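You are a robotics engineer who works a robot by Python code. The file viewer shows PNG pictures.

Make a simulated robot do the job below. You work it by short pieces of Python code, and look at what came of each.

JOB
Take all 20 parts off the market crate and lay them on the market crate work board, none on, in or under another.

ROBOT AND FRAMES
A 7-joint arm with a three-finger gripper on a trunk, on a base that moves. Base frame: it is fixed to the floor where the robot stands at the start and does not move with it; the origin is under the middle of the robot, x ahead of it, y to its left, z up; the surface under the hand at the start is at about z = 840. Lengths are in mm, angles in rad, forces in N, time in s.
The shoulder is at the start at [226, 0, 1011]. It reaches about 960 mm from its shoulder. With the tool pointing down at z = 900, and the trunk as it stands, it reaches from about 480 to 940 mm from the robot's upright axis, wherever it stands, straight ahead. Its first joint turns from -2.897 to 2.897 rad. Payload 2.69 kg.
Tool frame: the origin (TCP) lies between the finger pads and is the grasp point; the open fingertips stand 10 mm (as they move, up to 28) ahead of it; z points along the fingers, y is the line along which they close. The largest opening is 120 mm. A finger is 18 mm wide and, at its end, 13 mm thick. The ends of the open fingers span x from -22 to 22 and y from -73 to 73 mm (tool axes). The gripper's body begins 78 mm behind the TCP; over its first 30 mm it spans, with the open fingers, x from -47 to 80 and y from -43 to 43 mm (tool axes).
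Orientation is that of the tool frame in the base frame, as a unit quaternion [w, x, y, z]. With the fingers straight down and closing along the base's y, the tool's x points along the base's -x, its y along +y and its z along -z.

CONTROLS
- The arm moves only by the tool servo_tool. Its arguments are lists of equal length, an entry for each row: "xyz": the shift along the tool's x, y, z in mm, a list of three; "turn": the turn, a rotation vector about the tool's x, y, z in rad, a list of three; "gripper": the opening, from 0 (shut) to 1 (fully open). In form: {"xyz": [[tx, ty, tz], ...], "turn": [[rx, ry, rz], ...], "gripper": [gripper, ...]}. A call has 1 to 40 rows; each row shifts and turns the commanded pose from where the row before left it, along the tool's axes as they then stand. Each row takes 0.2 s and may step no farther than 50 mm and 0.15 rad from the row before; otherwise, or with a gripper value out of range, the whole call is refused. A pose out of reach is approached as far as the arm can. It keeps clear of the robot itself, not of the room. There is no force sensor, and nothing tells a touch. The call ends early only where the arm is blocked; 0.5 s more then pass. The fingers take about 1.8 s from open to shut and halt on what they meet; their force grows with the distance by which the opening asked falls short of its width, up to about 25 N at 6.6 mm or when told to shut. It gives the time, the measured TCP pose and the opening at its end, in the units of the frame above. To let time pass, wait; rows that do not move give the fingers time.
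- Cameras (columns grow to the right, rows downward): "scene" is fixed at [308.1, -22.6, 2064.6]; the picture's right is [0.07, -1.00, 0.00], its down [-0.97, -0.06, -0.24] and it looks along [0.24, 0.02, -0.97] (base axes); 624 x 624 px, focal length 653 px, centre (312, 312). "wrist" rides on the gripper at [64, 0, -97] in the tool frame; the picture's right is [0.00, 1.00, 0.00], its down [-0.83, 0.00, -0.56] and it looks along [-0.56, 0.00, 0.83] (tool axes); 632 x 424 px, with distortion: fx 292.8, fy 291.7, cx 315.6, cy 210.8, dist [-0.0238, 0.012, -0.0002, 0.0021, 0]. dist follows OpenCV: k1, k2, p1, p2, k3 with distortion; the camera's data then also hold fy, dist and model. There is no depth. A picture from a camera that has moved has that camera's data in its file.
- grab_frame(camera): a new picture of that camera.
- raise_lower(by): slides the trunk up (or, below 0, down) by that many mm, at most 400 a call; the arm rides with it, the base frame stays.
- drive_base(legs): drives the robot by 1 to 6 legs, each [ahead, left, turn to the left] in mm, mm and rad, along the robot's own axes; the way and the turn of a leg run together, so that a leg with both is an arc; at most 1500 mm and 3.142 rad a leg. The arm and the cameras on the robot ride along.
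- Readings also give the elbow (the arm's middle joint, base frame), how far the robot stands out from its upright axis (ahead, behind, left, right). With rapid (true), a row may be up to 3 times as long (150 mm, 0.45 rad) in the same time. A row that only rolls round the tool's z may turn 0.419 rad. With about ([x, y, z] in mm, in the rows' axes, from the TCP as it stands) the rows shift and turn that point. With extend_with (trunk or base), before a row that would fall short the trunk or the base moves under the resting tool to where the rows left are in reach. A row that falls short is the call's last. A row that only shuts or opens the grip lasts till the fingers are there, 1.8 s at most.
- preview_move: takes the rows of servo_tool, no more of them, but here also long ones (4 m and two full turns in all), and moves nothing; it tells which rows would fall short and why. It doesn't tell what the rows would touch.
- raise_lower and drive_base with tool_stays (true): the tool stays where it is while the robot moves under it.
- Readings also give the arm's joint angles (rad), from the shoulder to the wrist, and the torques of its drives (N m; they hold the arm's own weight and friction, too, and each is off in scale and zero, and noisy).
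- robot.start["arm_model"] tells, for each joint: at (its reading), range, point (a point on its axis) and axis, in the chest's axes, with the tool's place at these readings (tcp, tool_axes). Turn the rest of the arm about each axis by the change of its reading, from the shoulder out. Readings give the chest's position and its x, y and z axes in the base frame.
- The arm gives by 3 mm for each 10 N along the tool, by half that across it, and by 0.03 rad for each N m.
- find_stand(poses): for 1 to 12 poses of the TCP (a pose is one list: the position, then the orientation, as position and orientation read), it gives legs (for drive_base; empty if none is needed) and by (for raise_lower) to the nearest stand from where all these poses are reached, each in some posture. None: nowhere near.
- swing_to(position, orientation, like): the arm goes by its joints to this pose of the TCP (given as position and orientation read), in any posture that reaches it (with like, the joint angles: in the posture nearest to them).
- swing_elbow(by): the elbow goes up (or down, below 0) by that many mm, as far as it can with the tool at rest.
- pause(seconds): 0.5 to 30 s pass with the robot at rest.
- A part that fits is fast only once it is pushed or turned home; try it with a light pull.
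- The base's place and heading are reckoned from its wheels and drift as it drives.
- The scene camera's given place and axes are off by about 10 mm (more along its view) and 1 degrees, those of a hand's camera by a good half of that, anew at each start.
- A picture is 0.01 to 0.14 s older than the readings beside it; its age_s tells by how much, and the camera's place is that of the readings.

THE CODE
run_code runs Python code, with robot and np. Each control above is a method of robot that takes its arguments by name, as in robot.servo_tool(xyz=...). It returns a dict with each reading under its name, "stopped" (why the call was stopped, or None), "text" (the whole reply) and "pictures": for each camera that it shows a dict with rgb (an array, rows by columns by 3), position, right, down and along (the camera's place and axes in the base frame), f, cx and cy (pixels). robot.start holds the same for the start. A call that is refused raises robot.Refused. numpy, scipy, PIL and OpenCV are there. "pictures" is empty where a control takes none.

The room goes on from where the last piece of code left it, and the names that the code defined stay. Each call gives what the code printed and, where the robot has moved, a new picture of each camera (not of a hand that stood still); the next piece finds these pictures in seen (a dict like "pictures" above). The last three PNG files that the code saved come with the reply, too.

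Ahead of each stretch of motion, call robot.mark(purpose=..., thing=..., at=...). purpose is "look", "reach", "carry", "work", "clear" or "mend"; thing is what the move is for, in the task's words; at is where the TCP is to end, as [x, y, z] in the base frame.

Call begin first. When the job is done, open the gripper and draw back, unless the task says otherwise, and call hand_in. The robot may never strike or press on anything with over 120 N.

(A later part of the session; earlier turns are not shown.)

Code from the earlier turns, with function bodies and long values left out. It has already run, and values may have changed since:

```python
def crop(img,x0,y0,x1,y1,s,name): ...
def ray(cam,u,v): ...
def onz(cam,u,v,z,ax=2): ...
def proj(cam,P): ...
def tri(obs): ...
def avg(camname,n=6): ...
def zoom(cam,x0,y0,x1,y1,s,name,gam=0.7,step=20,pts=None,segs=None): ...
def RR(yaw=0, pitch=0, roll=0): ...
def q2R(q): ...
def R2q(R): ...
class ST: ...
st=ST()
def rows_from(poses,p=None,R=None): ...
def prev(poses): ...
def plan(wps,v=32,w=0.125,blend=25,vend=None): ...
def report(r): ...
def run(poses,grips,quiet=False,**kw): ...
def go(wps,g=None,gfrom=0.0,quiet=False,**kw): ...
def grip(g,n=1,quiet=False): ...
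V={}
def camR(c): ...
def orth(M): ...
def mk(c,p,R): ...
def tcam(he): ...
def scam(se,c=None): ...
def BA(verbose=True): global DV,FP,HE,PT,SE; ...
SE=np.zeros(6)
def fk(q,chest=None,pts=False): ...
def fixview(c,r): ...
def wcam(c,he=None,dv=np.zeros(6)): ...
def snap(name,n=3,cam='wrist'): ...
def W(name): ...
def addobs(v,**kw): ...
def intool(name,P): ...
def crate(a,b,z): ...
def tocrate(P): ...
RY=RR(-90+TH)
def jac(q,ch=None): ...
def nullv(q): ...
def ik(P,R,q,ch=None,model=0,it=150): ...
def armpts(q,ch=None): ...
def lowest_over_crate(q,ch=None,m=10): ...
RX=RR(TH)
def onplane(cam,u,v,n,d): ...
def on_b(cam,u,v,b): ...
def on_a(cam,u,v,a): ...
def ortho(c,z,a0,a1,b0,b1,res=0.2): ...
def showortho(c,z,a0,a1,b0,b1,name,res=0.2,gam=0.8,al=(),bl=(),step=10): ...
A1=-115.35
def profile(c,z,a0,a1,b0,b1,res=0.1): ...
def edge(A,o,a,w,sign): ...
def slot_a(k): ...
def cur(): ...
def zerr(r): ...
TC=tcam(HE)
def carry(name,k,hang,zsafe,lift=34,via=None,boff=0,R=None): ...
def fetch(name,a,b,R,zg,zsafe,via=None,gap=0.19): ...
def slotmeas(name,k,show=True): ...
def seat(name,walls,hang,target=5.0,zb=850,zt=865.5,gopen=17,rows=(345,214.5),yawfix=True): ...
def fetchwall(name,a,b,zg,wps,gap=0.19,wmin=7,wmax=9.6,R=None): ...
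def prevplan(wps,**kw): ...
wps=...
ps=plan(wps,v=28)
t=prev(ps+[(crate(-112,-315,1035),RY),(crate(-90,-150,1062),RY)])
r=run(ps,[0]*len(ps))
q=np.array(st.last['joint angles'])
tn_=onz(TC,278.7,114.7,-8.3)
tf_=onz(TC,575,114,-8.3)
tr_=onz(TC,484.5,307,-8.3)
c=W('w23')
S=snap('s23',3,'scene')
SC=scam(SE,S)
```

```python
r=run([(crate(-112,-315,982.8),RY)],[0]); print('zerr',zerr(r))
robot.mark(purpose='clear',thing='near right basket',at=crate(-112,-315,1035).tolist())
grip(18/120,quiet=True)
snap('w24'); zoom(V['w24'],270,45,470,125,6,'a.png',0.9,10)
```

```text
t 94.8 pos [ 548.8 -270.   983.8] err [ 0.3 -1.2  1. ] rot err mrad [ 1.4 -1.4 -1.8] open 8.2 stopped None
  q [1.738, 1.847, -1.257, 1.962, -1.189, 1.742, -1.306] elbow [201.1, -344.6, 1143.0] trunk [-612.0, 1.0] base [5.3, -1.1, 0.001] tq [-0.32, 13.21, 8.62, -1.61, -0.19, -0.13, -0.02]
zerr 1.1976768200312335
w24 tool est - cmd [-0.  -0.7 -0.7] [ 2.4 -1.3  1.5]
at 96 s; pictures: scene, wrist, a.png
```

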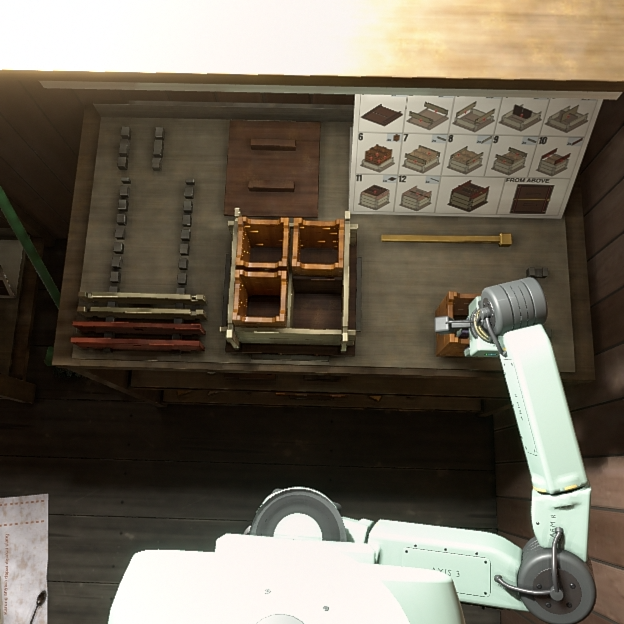

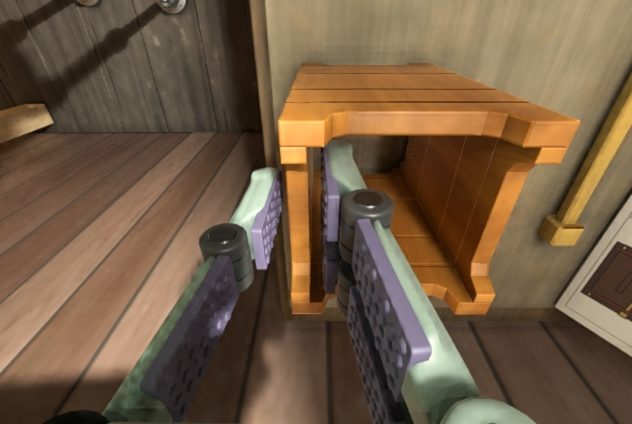

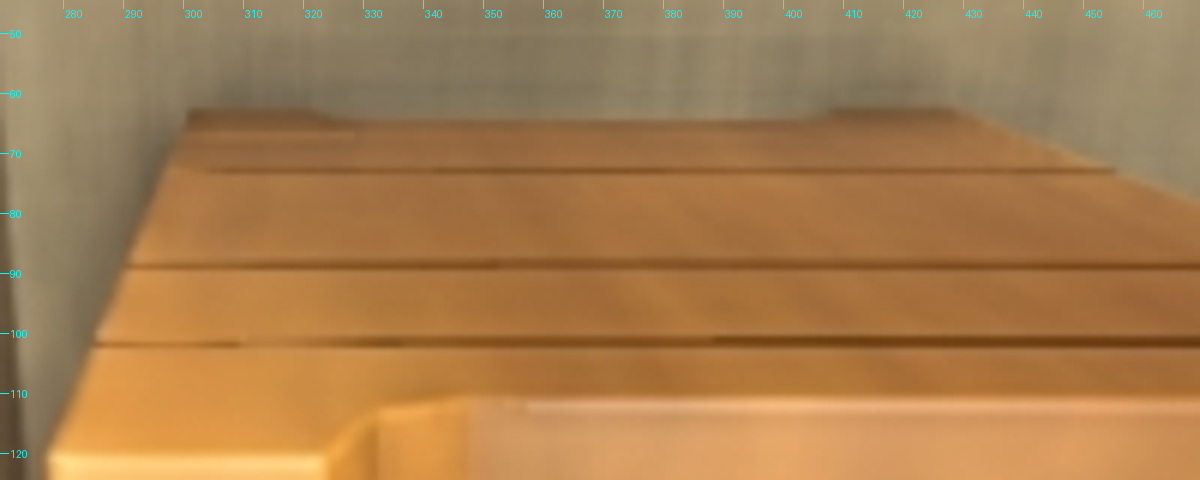

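```python
def gated(wps,grips=None,**kw):
    ps=plan(wps,**kw); t=prev(ps[:40]); assert t.startswith('every'),t
    return run(ps,[st.g]*len(ps))
def fetchwall(name,a,b,zg,wps,gap=0.19,wmin=7,wmax=9.6,R=None):
    R=RY if R is None else R
    tgt=crate(a,b+0.9,zg); ps=plan(wps+[(tgt,R,0,16)],v=36); t=prev(ps[:40]); assert t.startswith('every'),t
    robot.mark(purpose='reach',thing=name,at=tgt.tolist())
    r=run(ps,[st.g if i<4 else gap for i in range(len(ps))],quiet=True)
    print('arrive zerr %.1f'%zerr(r)); assert zerr(r)<2.0
    r=grip(0.0); assert wmin<r['opening']<wmax, r['opening']
nm='near left basket'
fetchwall(nm,-87.9,48,998.7,[(crate(-112,-315,1040),RY,14,20),(crate(-92,-150,1062),RY,40),(crate(-87.9,48.9,1062),RY,20)])
robot.mark(purpose='carry',thing=nm,at=crate(-112,-203,984.2).tolist())
wps=[(crate(-87.9,48.9,1120),RY,0,17),(crate(-87.9,48.9,1143),RY,10,20),(crate(-86,-125,1143),RY,25),(crate(-72,-188,1132),RY,20),(crate(-104,-203,1030),RY,25),(crate(-112,-203,1003),RY,8),(crate(-112,-203,984.0),RY,0,9)]
r=gated(wps,v=28); print(zerr(r))
snap('w25'); zoom(V['w25'],0,0,632,424,2,'a.png',0.9,50)
```

```text
arrive zerr 0.0
t 100.5 pos [558.5  96.5 998.3] err [-1.1  0.7 -0.4] rot err mrad [2.8 0.1 1. ] open 7.9 stopped None
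  q [0.92, 1.92, -1.148, 2.168, -1.044, 1.693, -0.248] elbow [456.3, -246.9, 1170.6] trunk [-612.0, 1.0] base [5.3, -1.1, 0.001] tq [-0.53, 11.83, 8.68, -3.23, 0.0, -0.05, 0.03]
t 105.8 pos [ 543.4 -157.6  984.4] err [-1.1 -0.8  0.4] rot err mrad [ 2.9 -2.8  1. ] open 7.9 stopped None
  q [1.623, 1.848, -1.164, 2.164, -1.108, 1.73, -0.967] elbow [242.6, -343.0, 1149.2] trunk [-612.0, 1.0] base [5.3, -1.1, 0.001] tq [-0.3, 11.79, 8.72, -2.8, -0.25, -0.25, -0.03]
0.81586833625488
w25 tool est - cmd [-2.2 -2.2  1.1] [ 2.3 -3.  -0.2]
at 106 s; pictures: scene, wrist, a.png
```

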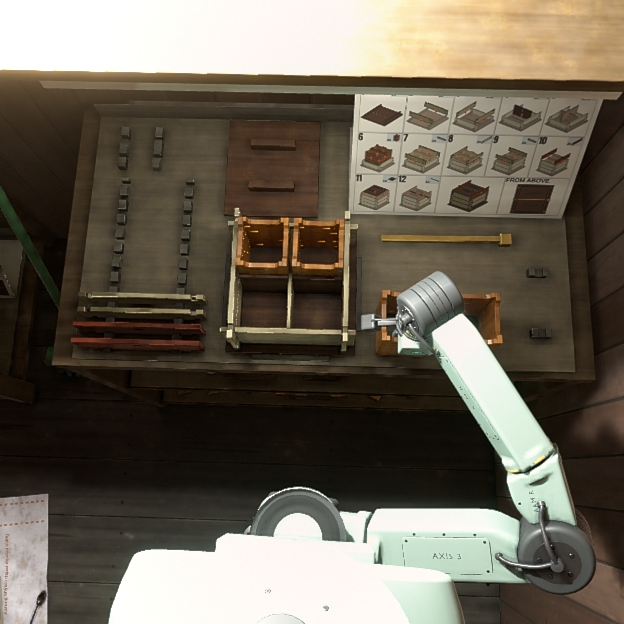

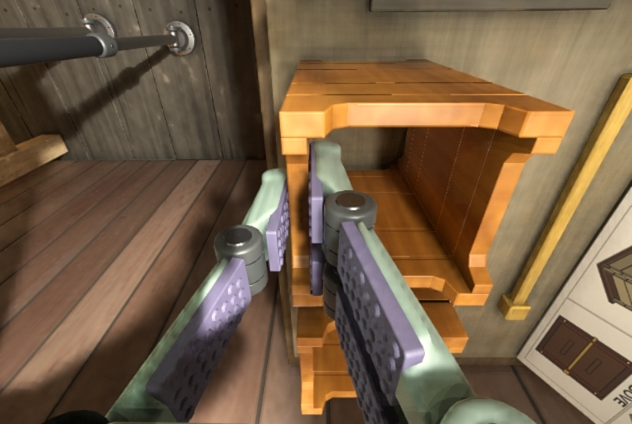

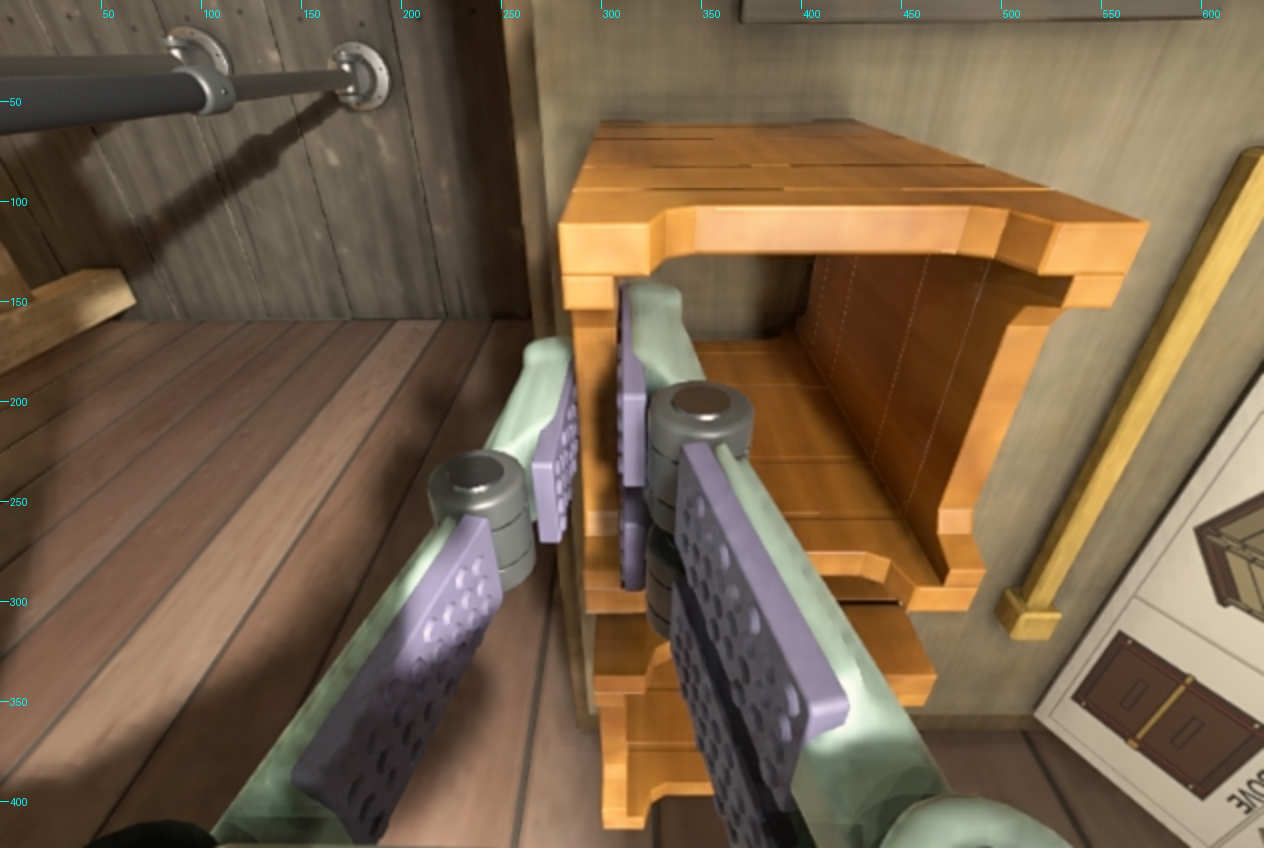

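```python
robot.mark(purpose='clear',thing=nm,at=crate(-112,-203,1040).tolist())
grip(18/120,quiet=True)
nm='far right basket'
robot.mark(purpose='reach',thing=nm,at=crate(8.6,-47,998.7).tolist())
wps=[(crate(-112,-203,1045),RY,14,20),(crate(-20,-75,1062),RY,30),(crate(8.4,-47.1,1056),RY,10),(crate(8.4,-47.1,1040),RY,0,14)]
r=gated(wps,v=32)
snap('w26'); zoom(V['w26'],0,0,632,424,2,'a.png',0.8,50)
S=snap('s26',3,'scene'); zoom(V['s23'],215,200,365,360,7,'b.png',0.6,10)
```

```text
t 109.5 pos [ 660.     2.7 1040.5] err [ 0.7 -0.6  0.5] rot err mrad [0. 0. 1.] open 17.7 stopped None
  q [1.018, 1.979, -1.23, 1.824, -1.08, 1.77, -0.677] elbow [426.1, -258.5, 1188.5] trunk [-612.0, 1.0] base [5.3, -1.1, 0.001] tq [-0.76, 14.12, 9.26, -2.53, -0.05, -0.1, 0.06]
w26 tool est - cmd [-0.2 -2.1  0.4] [ 0.2  0.8 -0.1]
at 109 s; pictures: scene, wrist, a.png, b.png
```

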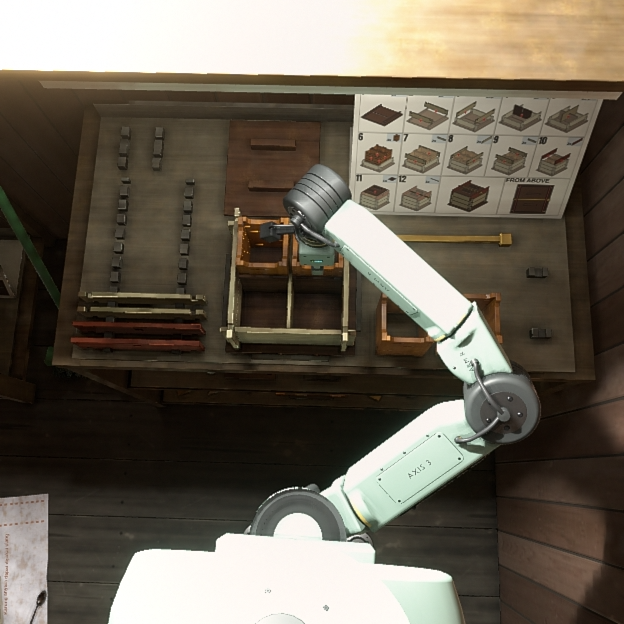

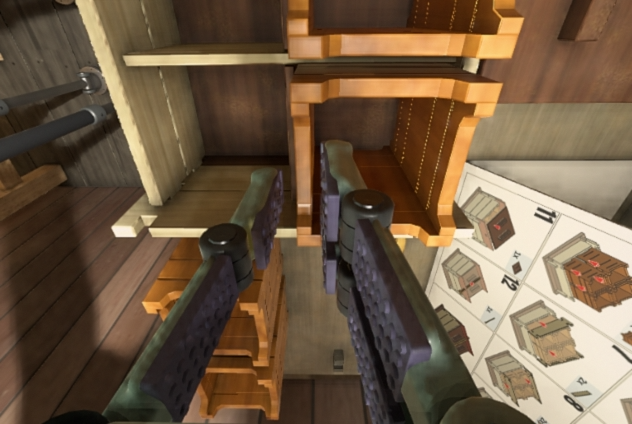

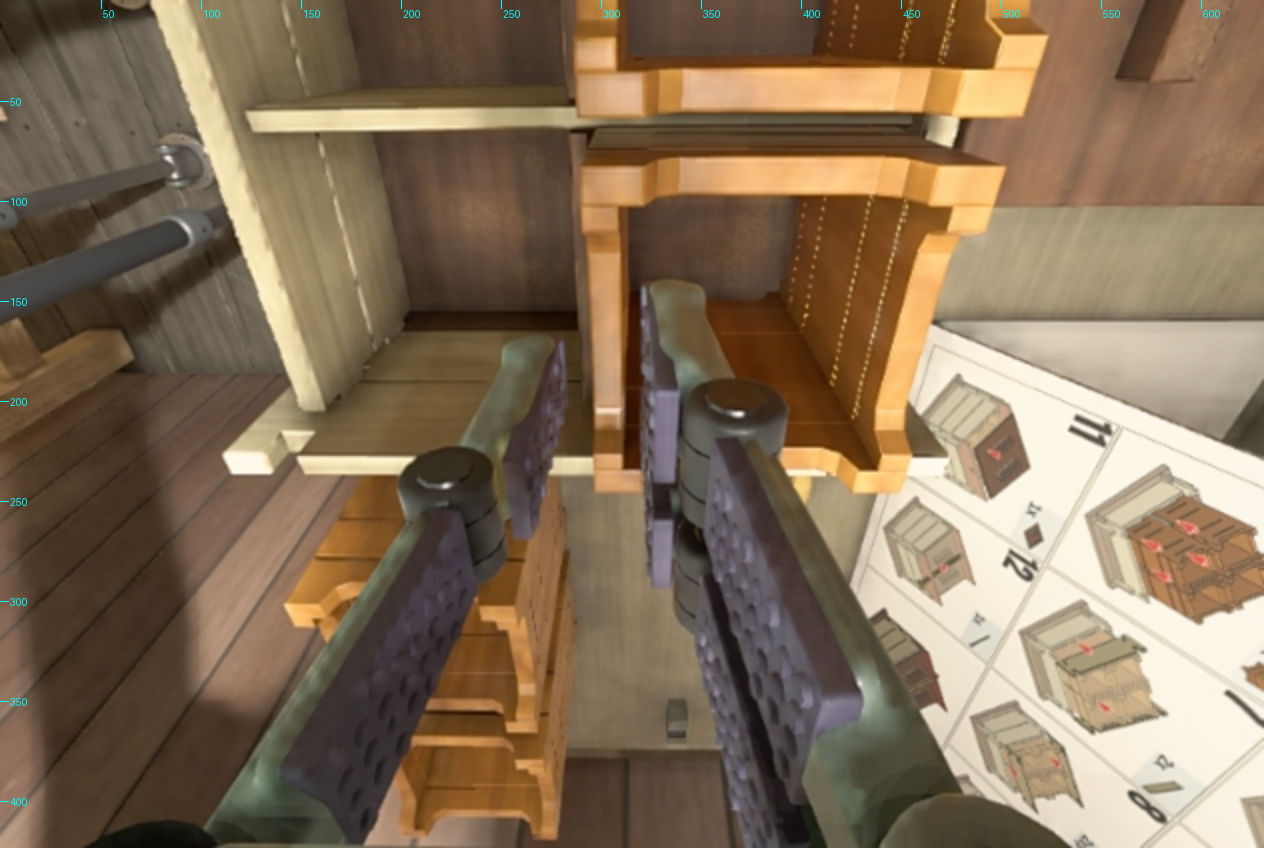

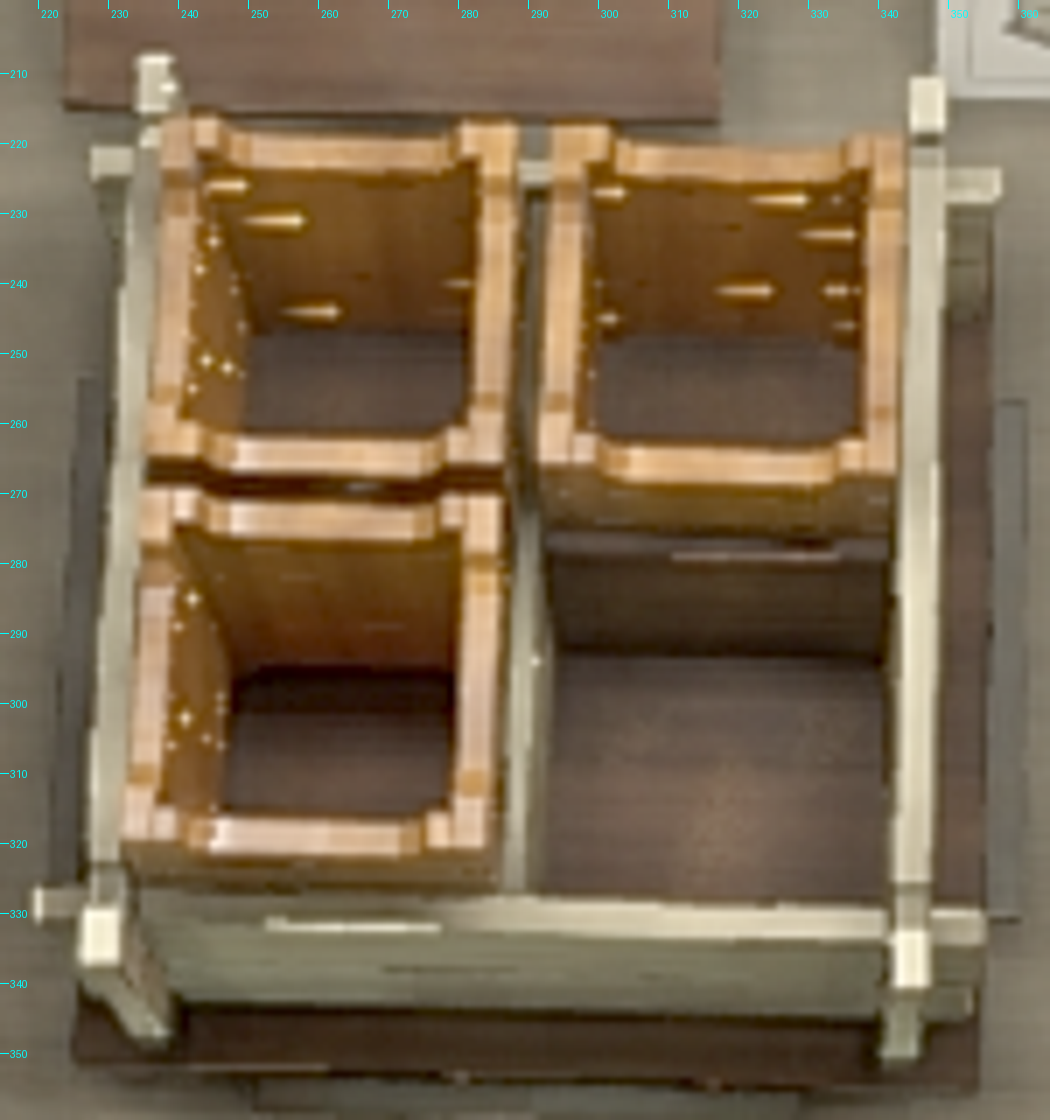

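```python
c=W('w26')
print('light divider near end top',on_a(c,123,55,-92),on_a(c,126,65.5,-92))
for z in (940,945,950,955): print(z,[tocrate(onz(c,*uv,z)) for uv in [(123,55),(126,65.5),(280,54),(280,63),(285.5,100),(293,100)]])
print('floor',[tocrate(onz(c,*uv,865.3)) for uv in [(178,44.5),(283,44),(287,150),(203,156)]])
print('slat7 top',[tocrate(onz(c,*uv,960.9)) for uv in [(149,204),(162,204),(76,2),(97,2)]])
print('slat8 top',[tocrate(onz(c,*uv,984.8)) for uv in [(200,228),(200,236.5),(111,227),(114,236.5)]])
print('basket wall',[tocrate(onz(c,*uv,996.3)) for uv in [(294,130),(313,130),(297,195),(311,195)]])
SC=scam(SE); print('scene dark divider top',[on_a(SC,320,v,a) for v,a in ((276,3),(279.5,-3))],on_a(SC,320,293.3,-3))
zoom(V['w26'],100,20,320,180,5.5,'a.png',0.7,10)
```

```text
light divider near end top [-92.    2.  956.4] [-92.   -3.2 956.7]
940 [array([-101.8,    0.6,  940. ]), array([-102. ,   -5.1,  940. ]), array([ -6.9,   0.5, 940. ]), array([ -7.2,  -4.4, 940. ]), array([ -5. , -26.1, 940. ]), array([ -0.2, -26.1, 940. ])]
945 [array([-98.8,   1.1, 945. ]), array([-99. ,  -4.5, 945. ]), array([ -6.3,   0.9, 945. ]), array([ -6.6,  -3.9, 945. ]), array([ -4.5, -25. , 945. ]), array([  0.2, -25. , 945. ])]
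950 [array([-95.8,   1.5, 950. ]), array([-96.,  -4., 950.]), array([ -5.7,   1.3, 950. ]), array([ -6. ,  -3.3, 950. ]), array([ -4. , -23.9, 950. ]), array([  0.6, -23.9, 950. ])]
955 [array([-92.8,   1.9, 955. ]), array([-93. ,  -3.4, 955. ]), array([ -5.2,   1.7, 955. ]), array([ -5.5,  -2.8, 955. ]), array([ -3.5, -22.8, 955. ]), array([  1. , -22.8, 955. ])]
floor [array([-98.3,   1.6, 865.3]), array([-12.5,   1.3, 865.3]), array([-14. , -89.6, 865.3]), array([-98. , -95.7, 865.3])]
slat7 top [array([-104.9,  -92.5,  960.9]), array([-95.4, -92.4, 960.9]), array([-104.2,   25.7,  960.9]), array([-93.8,  25.7, 960.9])]
slat8 top [array([-60.7, -95.9, 984.8]), array([ -62.2, -103. ,  984.8]), array([-119.5,  -95.4,  984.8]), array([-120.6, -103.3,  984.8])]
basket wall [array([  4.2, -27.7, 996.3]), array([ 13.4, -27.8, 996.3]), array([  4.3, -64.4, 996.3]), array([ 12.1, -64.4, 996.3])]
scene dark divider top [array([  3. , -53.8, 952. ]), array([ -3. , -53.9, 950.3])] [ -3.  -53.7 857.4]
at 109 s; pictures: a.png
```

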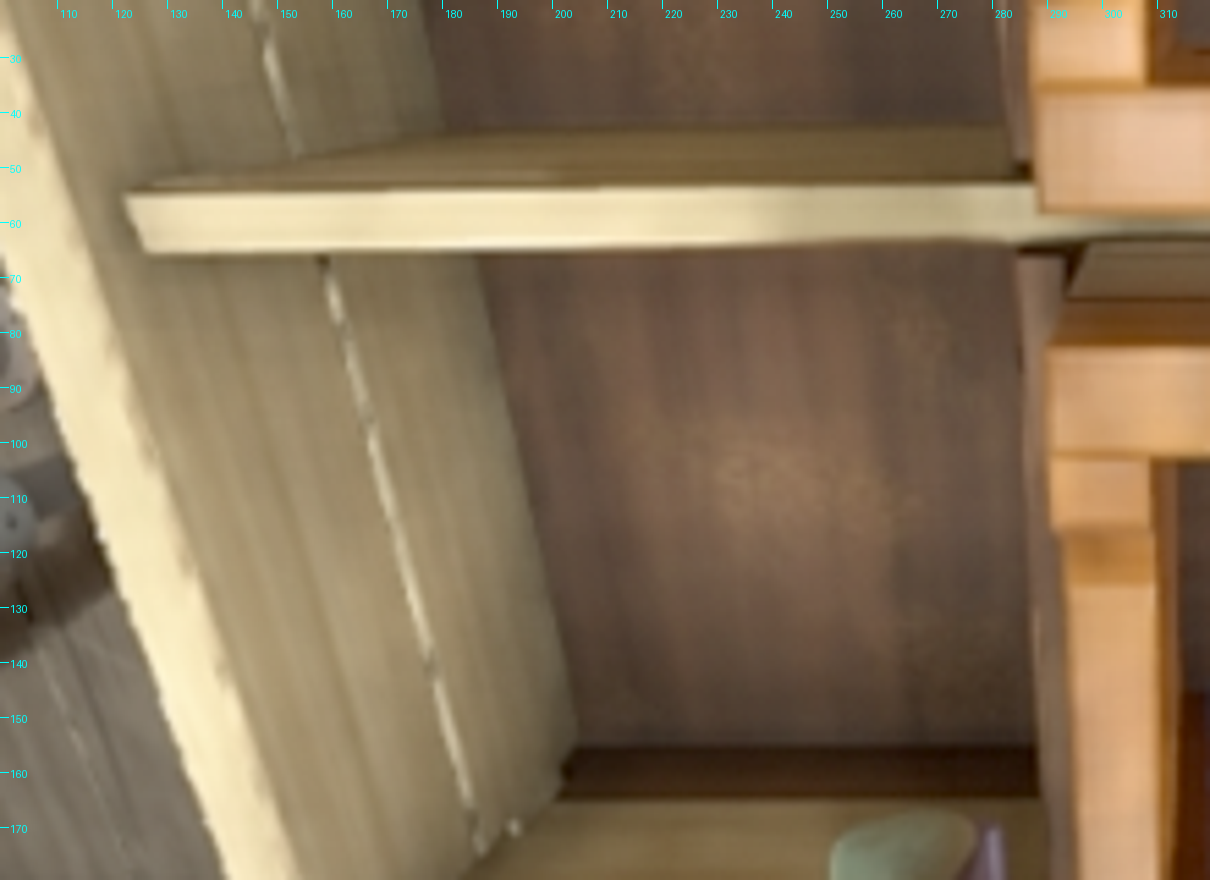

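```python
r=go([(crate(8.5,-47.1,998.7),RY)],v=16,quiet=True); assert zerr(r)<2
r=grip(0.0); assert 7<r['opening']<9.6
robot.mark(purpose='carry',thing=nm,at=crate(8,-325,984.2).tolist())
wps=[(crate(8.5,-47.1,1118),RY,0,17),(crate(8.5,-47.1,1136),RY,9,20),(crate(8,-215,1136),RY,45),(crate(8,-325,1040),RY,30),(crate(8,-325,1000),RY,0,16),(crate(8,-325,984.0),RY,0,9)]
r=gated(wps,v=28); print(zerr(r))
snap('w27')
```

```text
t 111.3 pos [658.8   1.6 998.6] err [-0.6 -1.7 -0.1] rot err mrad [ 0.   0.  -1.8] open 8.0 stopped None
  q [1.028, 1.929, -1.286, 1.899, -1.136, 1.707, -0.653] elbow [427.9, -267.9, 1169.5] trunk [-612.0, 1.0] base [5.3, -1.1, 0.001] tq [-0.44, 14.31, 9.41, -2.6, -0.04, 0.0, 0.07]
t 116.7 pos [ 667.9 -275.   985.2] err [-0.9 -0.5  1.2] rot err mrad [ 0.1 -2.8 -1.8] open 8.0 stopped None
  q [1.398, 1.854, -1.367, 1.6, -1.276, 1.758, -1.346] elbow [321.7, -335.0, 1143.6] trunk [-612.0, 1.0] base [5.3, -1.1, 0.001] tq [-0.3, 17.15, 9.35, -1.24, -0.19, -0.26, 0.05]
0.778397441898619
w27 tool est - cmd [-2.  -1.1  0.8] [ 0.2 -1.5 -0.7]
at 117 s; pictures: scene, wrist
```

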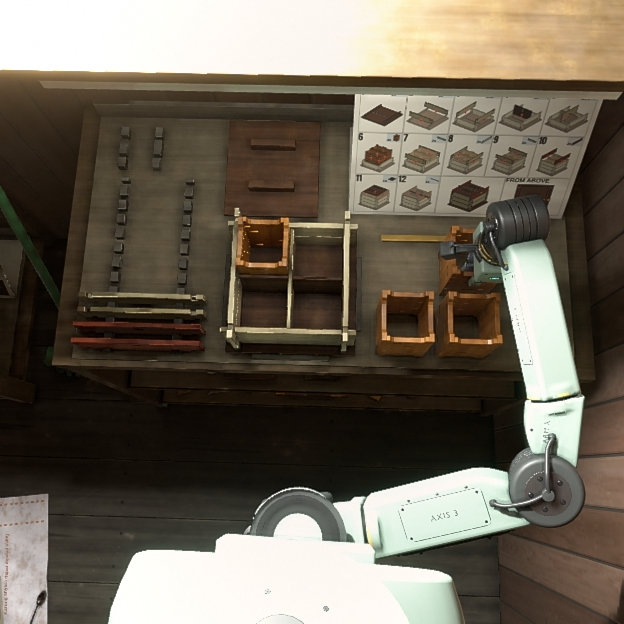

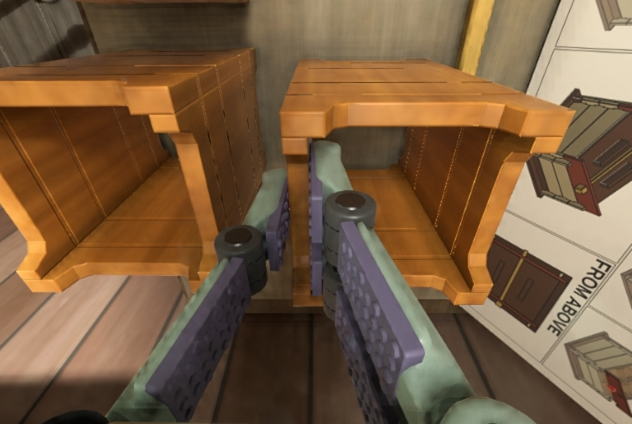

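```python
robot.mark(purpose='clear',thing=nm,at=crate(8,-325,1040).tolist())
grip(17/120,quiet=True)
nm='far left basket'
fetchwall(nm,8.5,48,998.7,[(crate(8,-325,1046),RY,16,20),(crate(8.5,48.9,1058),RY,18)])
robot.mark(purpose='carry',thing=nm,at=crate(8,-208,984.2).tolist())
wps=[(crate(8.5,48.9,1118),RY,0,17),(crate(8.5,48.9,1137),RY,9,20),(crate(8,-208,1137),RY,32),(crate(8,-208,1000),RY,0,22),(crate(8,-208,984.0),RY,0,9)]
r=gated(wps,v=28); print(zerr(r))
snap('w28')
```

```text
arrive zerr -1.0
t 122.1 pos [655.5  99.4 998.1] err [-0.4  0.2 -0.6] rot err mrad [ 0.1 -2.8 -1.8] open 7.9 stopped None
  q [0.805, 1.969, -1.325, 1.878, -1.119, 1.667, -0.461] elbow [477.6, -213.6, 1184.2] trunk [-612.0, 1.0] base [5.3, -1.1, 0.001] tq [-0.8, 14.16, 9.42, -2.62, 0.04, 0.05, 0.05]
t 127.6 pos [ 662.5 -157.9  984.4] err [-2.1 -0.4  0.4] rot err mrad [ 0.1 -5.7  1. ] open 7.9 stopped None
  q [1.304, 1.845, -1.297, 1.813, -1.234, 1.756, -1.026] elbow [348.3, -325.9, 1141.7] trunk [-612.0, 1.0] base [5.3, -1.1, 0.001] tq [-0.79, 15.13, 9.43, -1.71, -0.17, -0.27, -0.03]
0.744416656758176
w28 tool est - cmd [-2.7 -1.5  0.4] [ 0.3 -4.5  0.4]
at 128 s; pictures: scene, wrist
```

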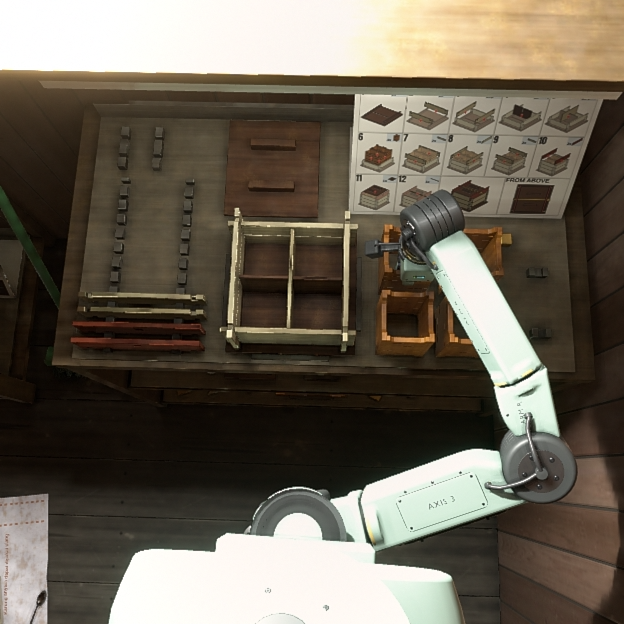

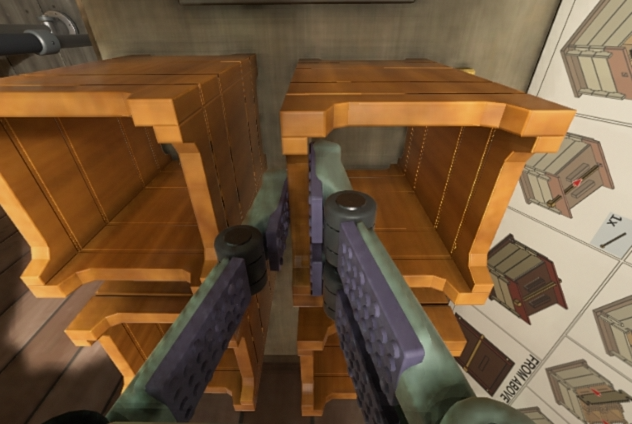

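```python
robot.mark(purpose='clear',thing=nm,at=crate(8,-208,1040).tolist())
grip(17/120,quiet=True)
nm='right slat of the second side course'
fetchwall(nm,-0.3,-98.7,992.6,[(crate(8,-208,1046),RY,14,20),(crate(-0.3,-97.8,1050),RX,12),(crate(-0.3,-97.8,1025),RX,0,16)],wmin=8.5,wmax=10.5,R=RX)
snap('w29'); zoom(V['w29'],0,0,632,424,2,'a.png',0.8,50)
wl=carry(nm,4,54.8,1062)
```

```text
arrive zerr -0.1
t 133.6 pos [652.5 -47.5 993.1] err [0.1 0.2 0.5] rot err mrad [ 0.  -2.  -1.8] open 9.3 stopped None
  q [1.138, 1.866, -1.257, 1.923, -1.18, 1.749, -2.306] elbow [401.8, -299.0, 1147.0] trunk [-612.0, 1.0] base [5.3, -1.1, 0.001] tq [-0.71, 14.12, 9.49, -2.44, -0.05, 0.03, 0.09]
w29 tool est - cmd [-0.7 -0.5 -0.4] [ 0.2 -1.2 -1.9]
t 138.7 pos [642.7 329.4 928.1] err [-2.1 -1.4  0.8] rot err mrad [-0.1  2.8 -3.3] open 9.3 stopped None
  q [0.173, 1.894, -1.546, 1.621, -1.244, 1.574, -0.152] elbow [566.0, -23.2, 1152.8] trunk [-612.0, 1.0] base [5.3, -1.1, 0.001] tq [-0.46, 17.97, 10.32, -2.32, -0.07, -0.03, 0.03]
arm lowest over crate [1083.1 1105.7 1126.8 1098.1]
k4 tool est - cmd [-1.9 -1.3  1. ] [ 2.8  2.3 -1.1]
 row 341 [4.07, 4.3, 4.65] [5.4, 4.7, 4.7] wall y 6.08
 row 211 [4.6, 4.89, 5.49, 5.49] [4.6, 4.7, 3.0, 4.8] wall y 6.59
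 tool a-ak -2.29 b 279.5 z 928.3
at 139 s; pictures: scene, wrist, a.png, c.png
```

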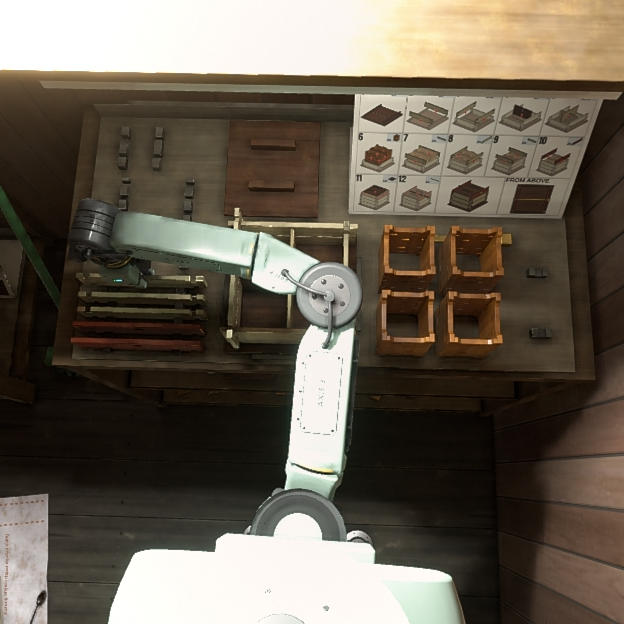

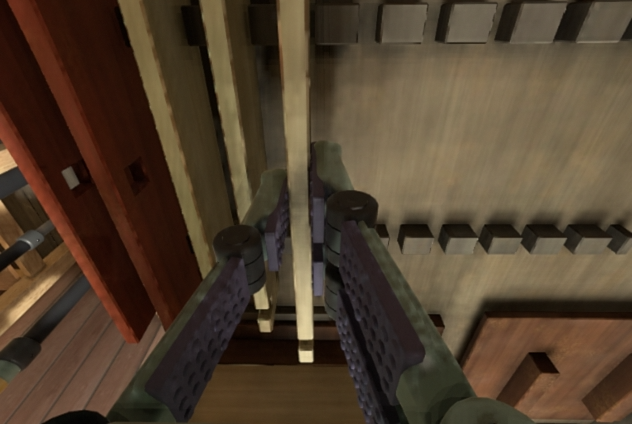

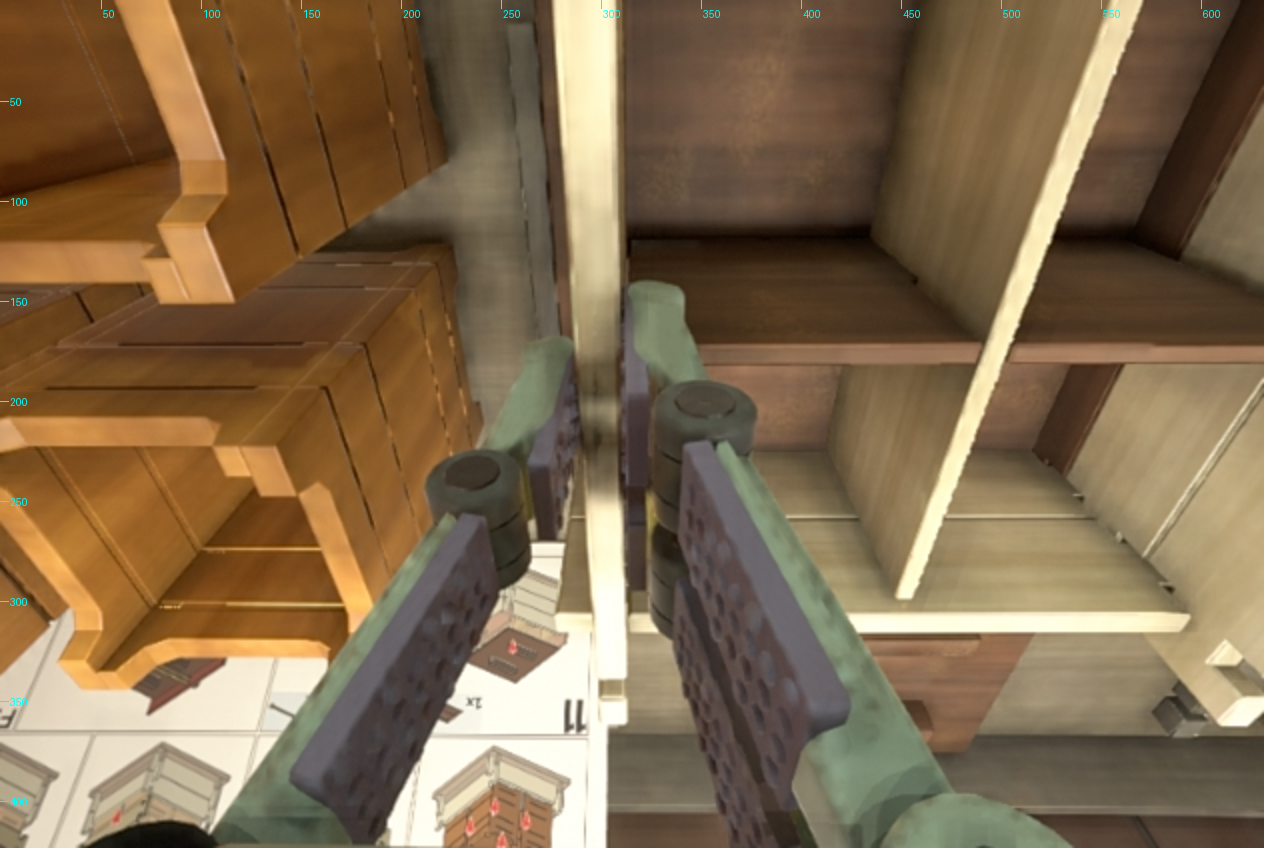

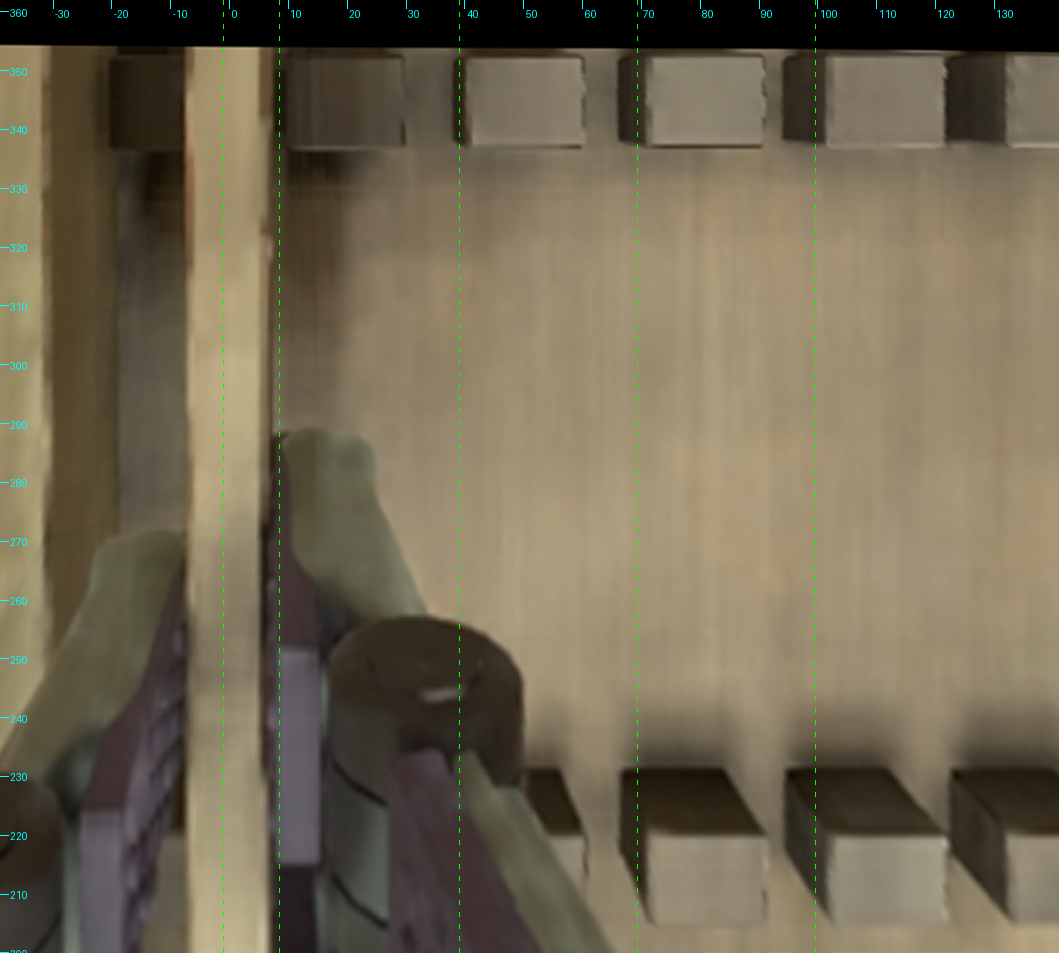

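```python
seat(nm,wl,55)
nm='left slat of the second side course'
fetch(nm,-0.3,98.3,RX,992.6,1035)
wl=carry(nm,5,55,1042)
```

```text
shift 1.33 yaw 3.1 mrad
entry zerr 0.8 [-1.18, 17.83, 10.26, -1.98, 0.02, 0.05, 0.01]
bottom zerr 0.8 [-0.34, 16.74, 9.52, -1.35, -0.08, -0.32, 0.09]
arrive zerr -1.2
t 145.8 pos [642.8 149.7 991.6] err [-2.5  0.5 -1. ] rot err mrad [ 0.  -2.   2.2] open 9.1 stopped None
  q [0.648, 1.843, -1.255, 1.876, -1.213, 1.775, -1.871] elbow [521.7, -183.8, 1140.8] trunk [-612.0, 1.0] base [5.3, -1.1, 0.001] tq [-0.55, 15.11, 9.48, -2.02, -0.03, -0.07, 0.05]
t 150.6 pos [675.5 331.3 926.1] err [ 0.4 -0.5 -1.4] rot err mrad [ 4.3 -1.3  1. ] open 9.1 stopped None
  q [0.147, 1.894, -1.581, 1.518, -1.25, 1.573, -0.237] elbow [568.0, -12.4, 1149.4] trunk [-612.0, 1.0] base [5.3, -1.1, 0.001] tq [-0.03, 19.09, 10.14, -1.63, -0.13, -0.1, 0.05]
arm lowest over crate [1082.  1104.2 1125.2 1096.7]
k5 tool est - cmd [-1.5 -0.5 -0.2] [ 4.2 -2.5  2. ]
 row 341 [3.06, 3.18, 3.34] [4.9, 5.0, 4.7] wall y 4.71
 row 211 [3.42, 3.87, 3.78, 4.07] [4.6, 3.1, 4.2, 3.5] wall y 4.76
 tool a-ak -1.85 b 280.2 z 927.3
at 151 s; pictures: scene, wrist, c.png
```

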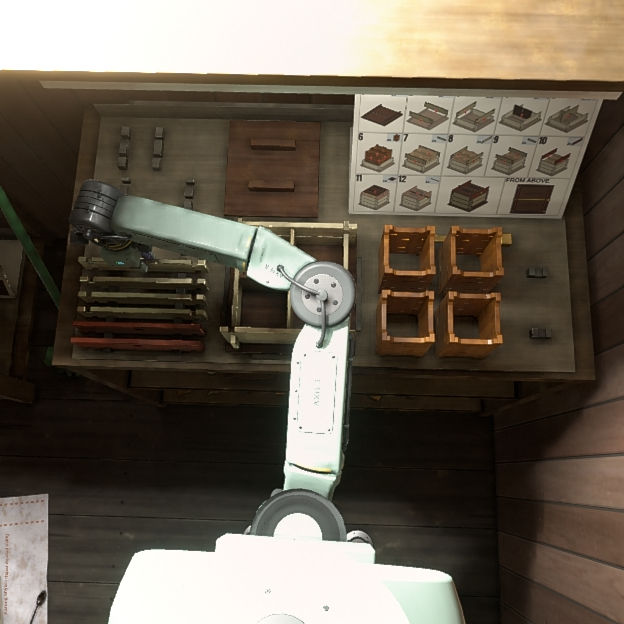

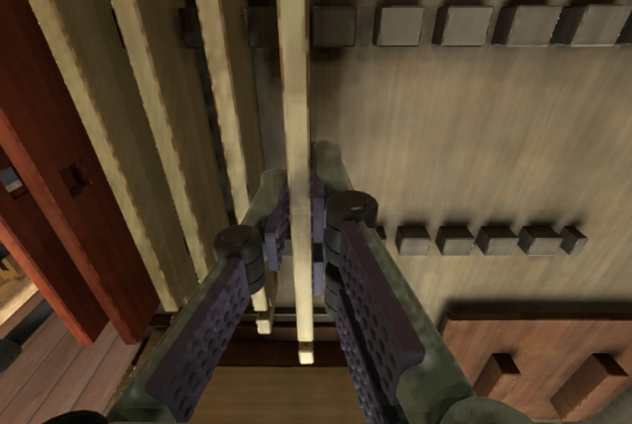

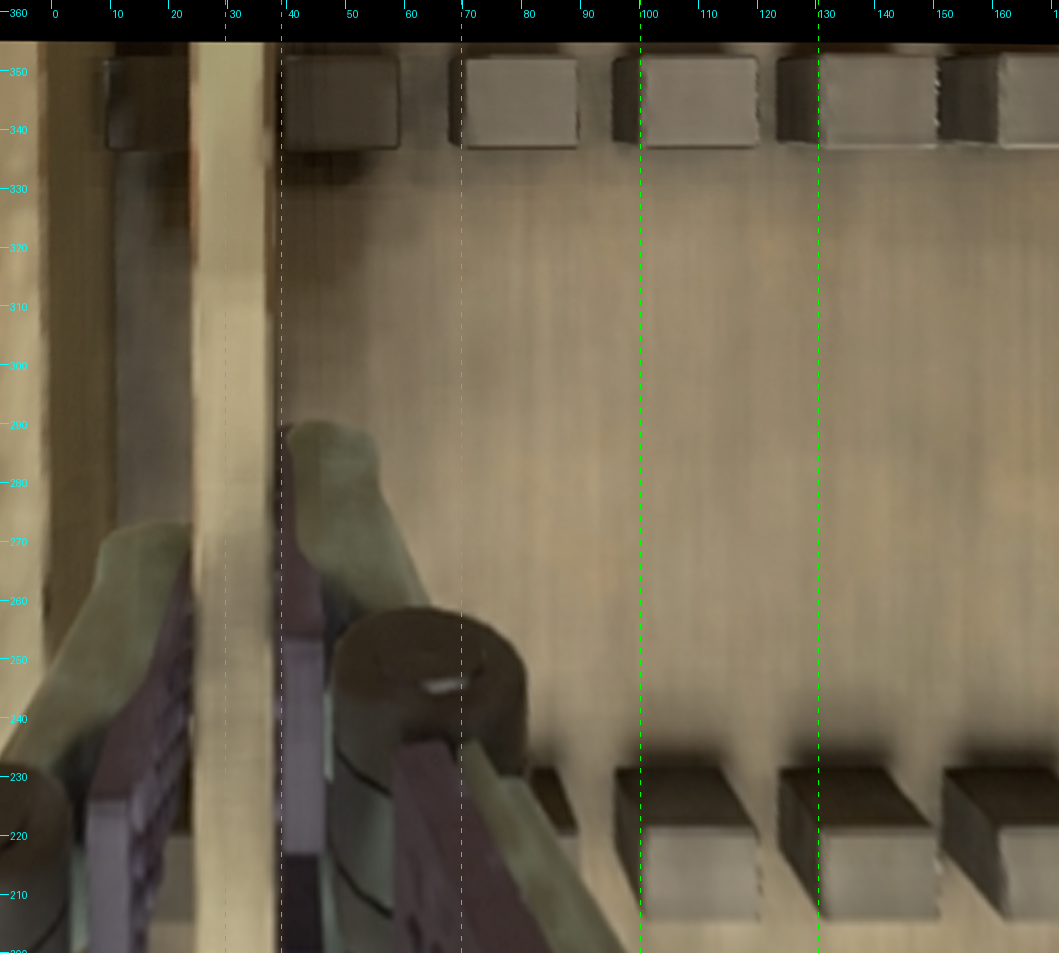

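```python
seat(nm,wl,55)
A1-=0.0; PITCH=30.33
nm='near slat of the middle course'
fetch(nm,-98.7,33,RY,968.7,1010)
snap('w30'); zoom(V['w30'],0,0,632,424,2,'a.png',0.8,50)
wl=carry(nm,6,55,1032,boff=33)
```

```text
shift -0.27 yaw 0.3 mrad
entry zerr 0.4 [-1.47, 18.43, 10.12, -1.8, 0.27, 0.12, -0.04]
bottom zerr 0.8 [-0.89, 19.04, 9.87, -1.69, 0.14, -0.04, 0.0]
arrive zerr 0.6
t 157.3 pos [549.4  82.5 968.9] err [0.1 2.1 0.2] rot err mrad [-0.1  2.8  1. ] open 9.2 stopped None
  q [0.955, 1.845, -1.169, 2.248, -1.101, 1.695, -0.229] elbow [451.6, -260.1, 1145.4] trunk [-612.0, 1.0] base [5.3, -1.1, 0.001] tq [-0.62, 12.05, 8.45, -2.83, -0.03, -0.03, 0.04]
w30 tool est - cmd [-1.4  0.7  0.3] [-0.5  2.8  2. ]
t 161.4 pos [701.6 366.9 926.7] err [-2.6  1.  -0.8] rot err mrad [-0.1  5.7  1. ] open 9.2 stopped None
  q [0.014, 1.864, -1.604, 1.306, -1.276, 1.616, -0.316] elbow [571.0, 31.1, 1135.2] trunk [-612.0, 1.0] base [5.3, -1.1, 0.001] tq [-0.03, 21.67, 10.01, -1.73, -0.13, -0.07, 0.06]
arm lowest over crate [1068.5 1091.9 1116.2 1085.3]
k6 tool est - cmd [-3.1  0.2 -0.2] [0.2 4.  3.1]
 row 341 [1.97, 1.94, 1.98] [4.5, 4.6, 4.2] wall y 5.71
 row 211 [3.57, 2.62, 2.58] [3.0, 2.9, 4.1] wall y 7.66
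 tool a-ak -3.41 b 314.0 z 927.3
at 161 s; pictures: scene, wrist, a.png, c.png
```

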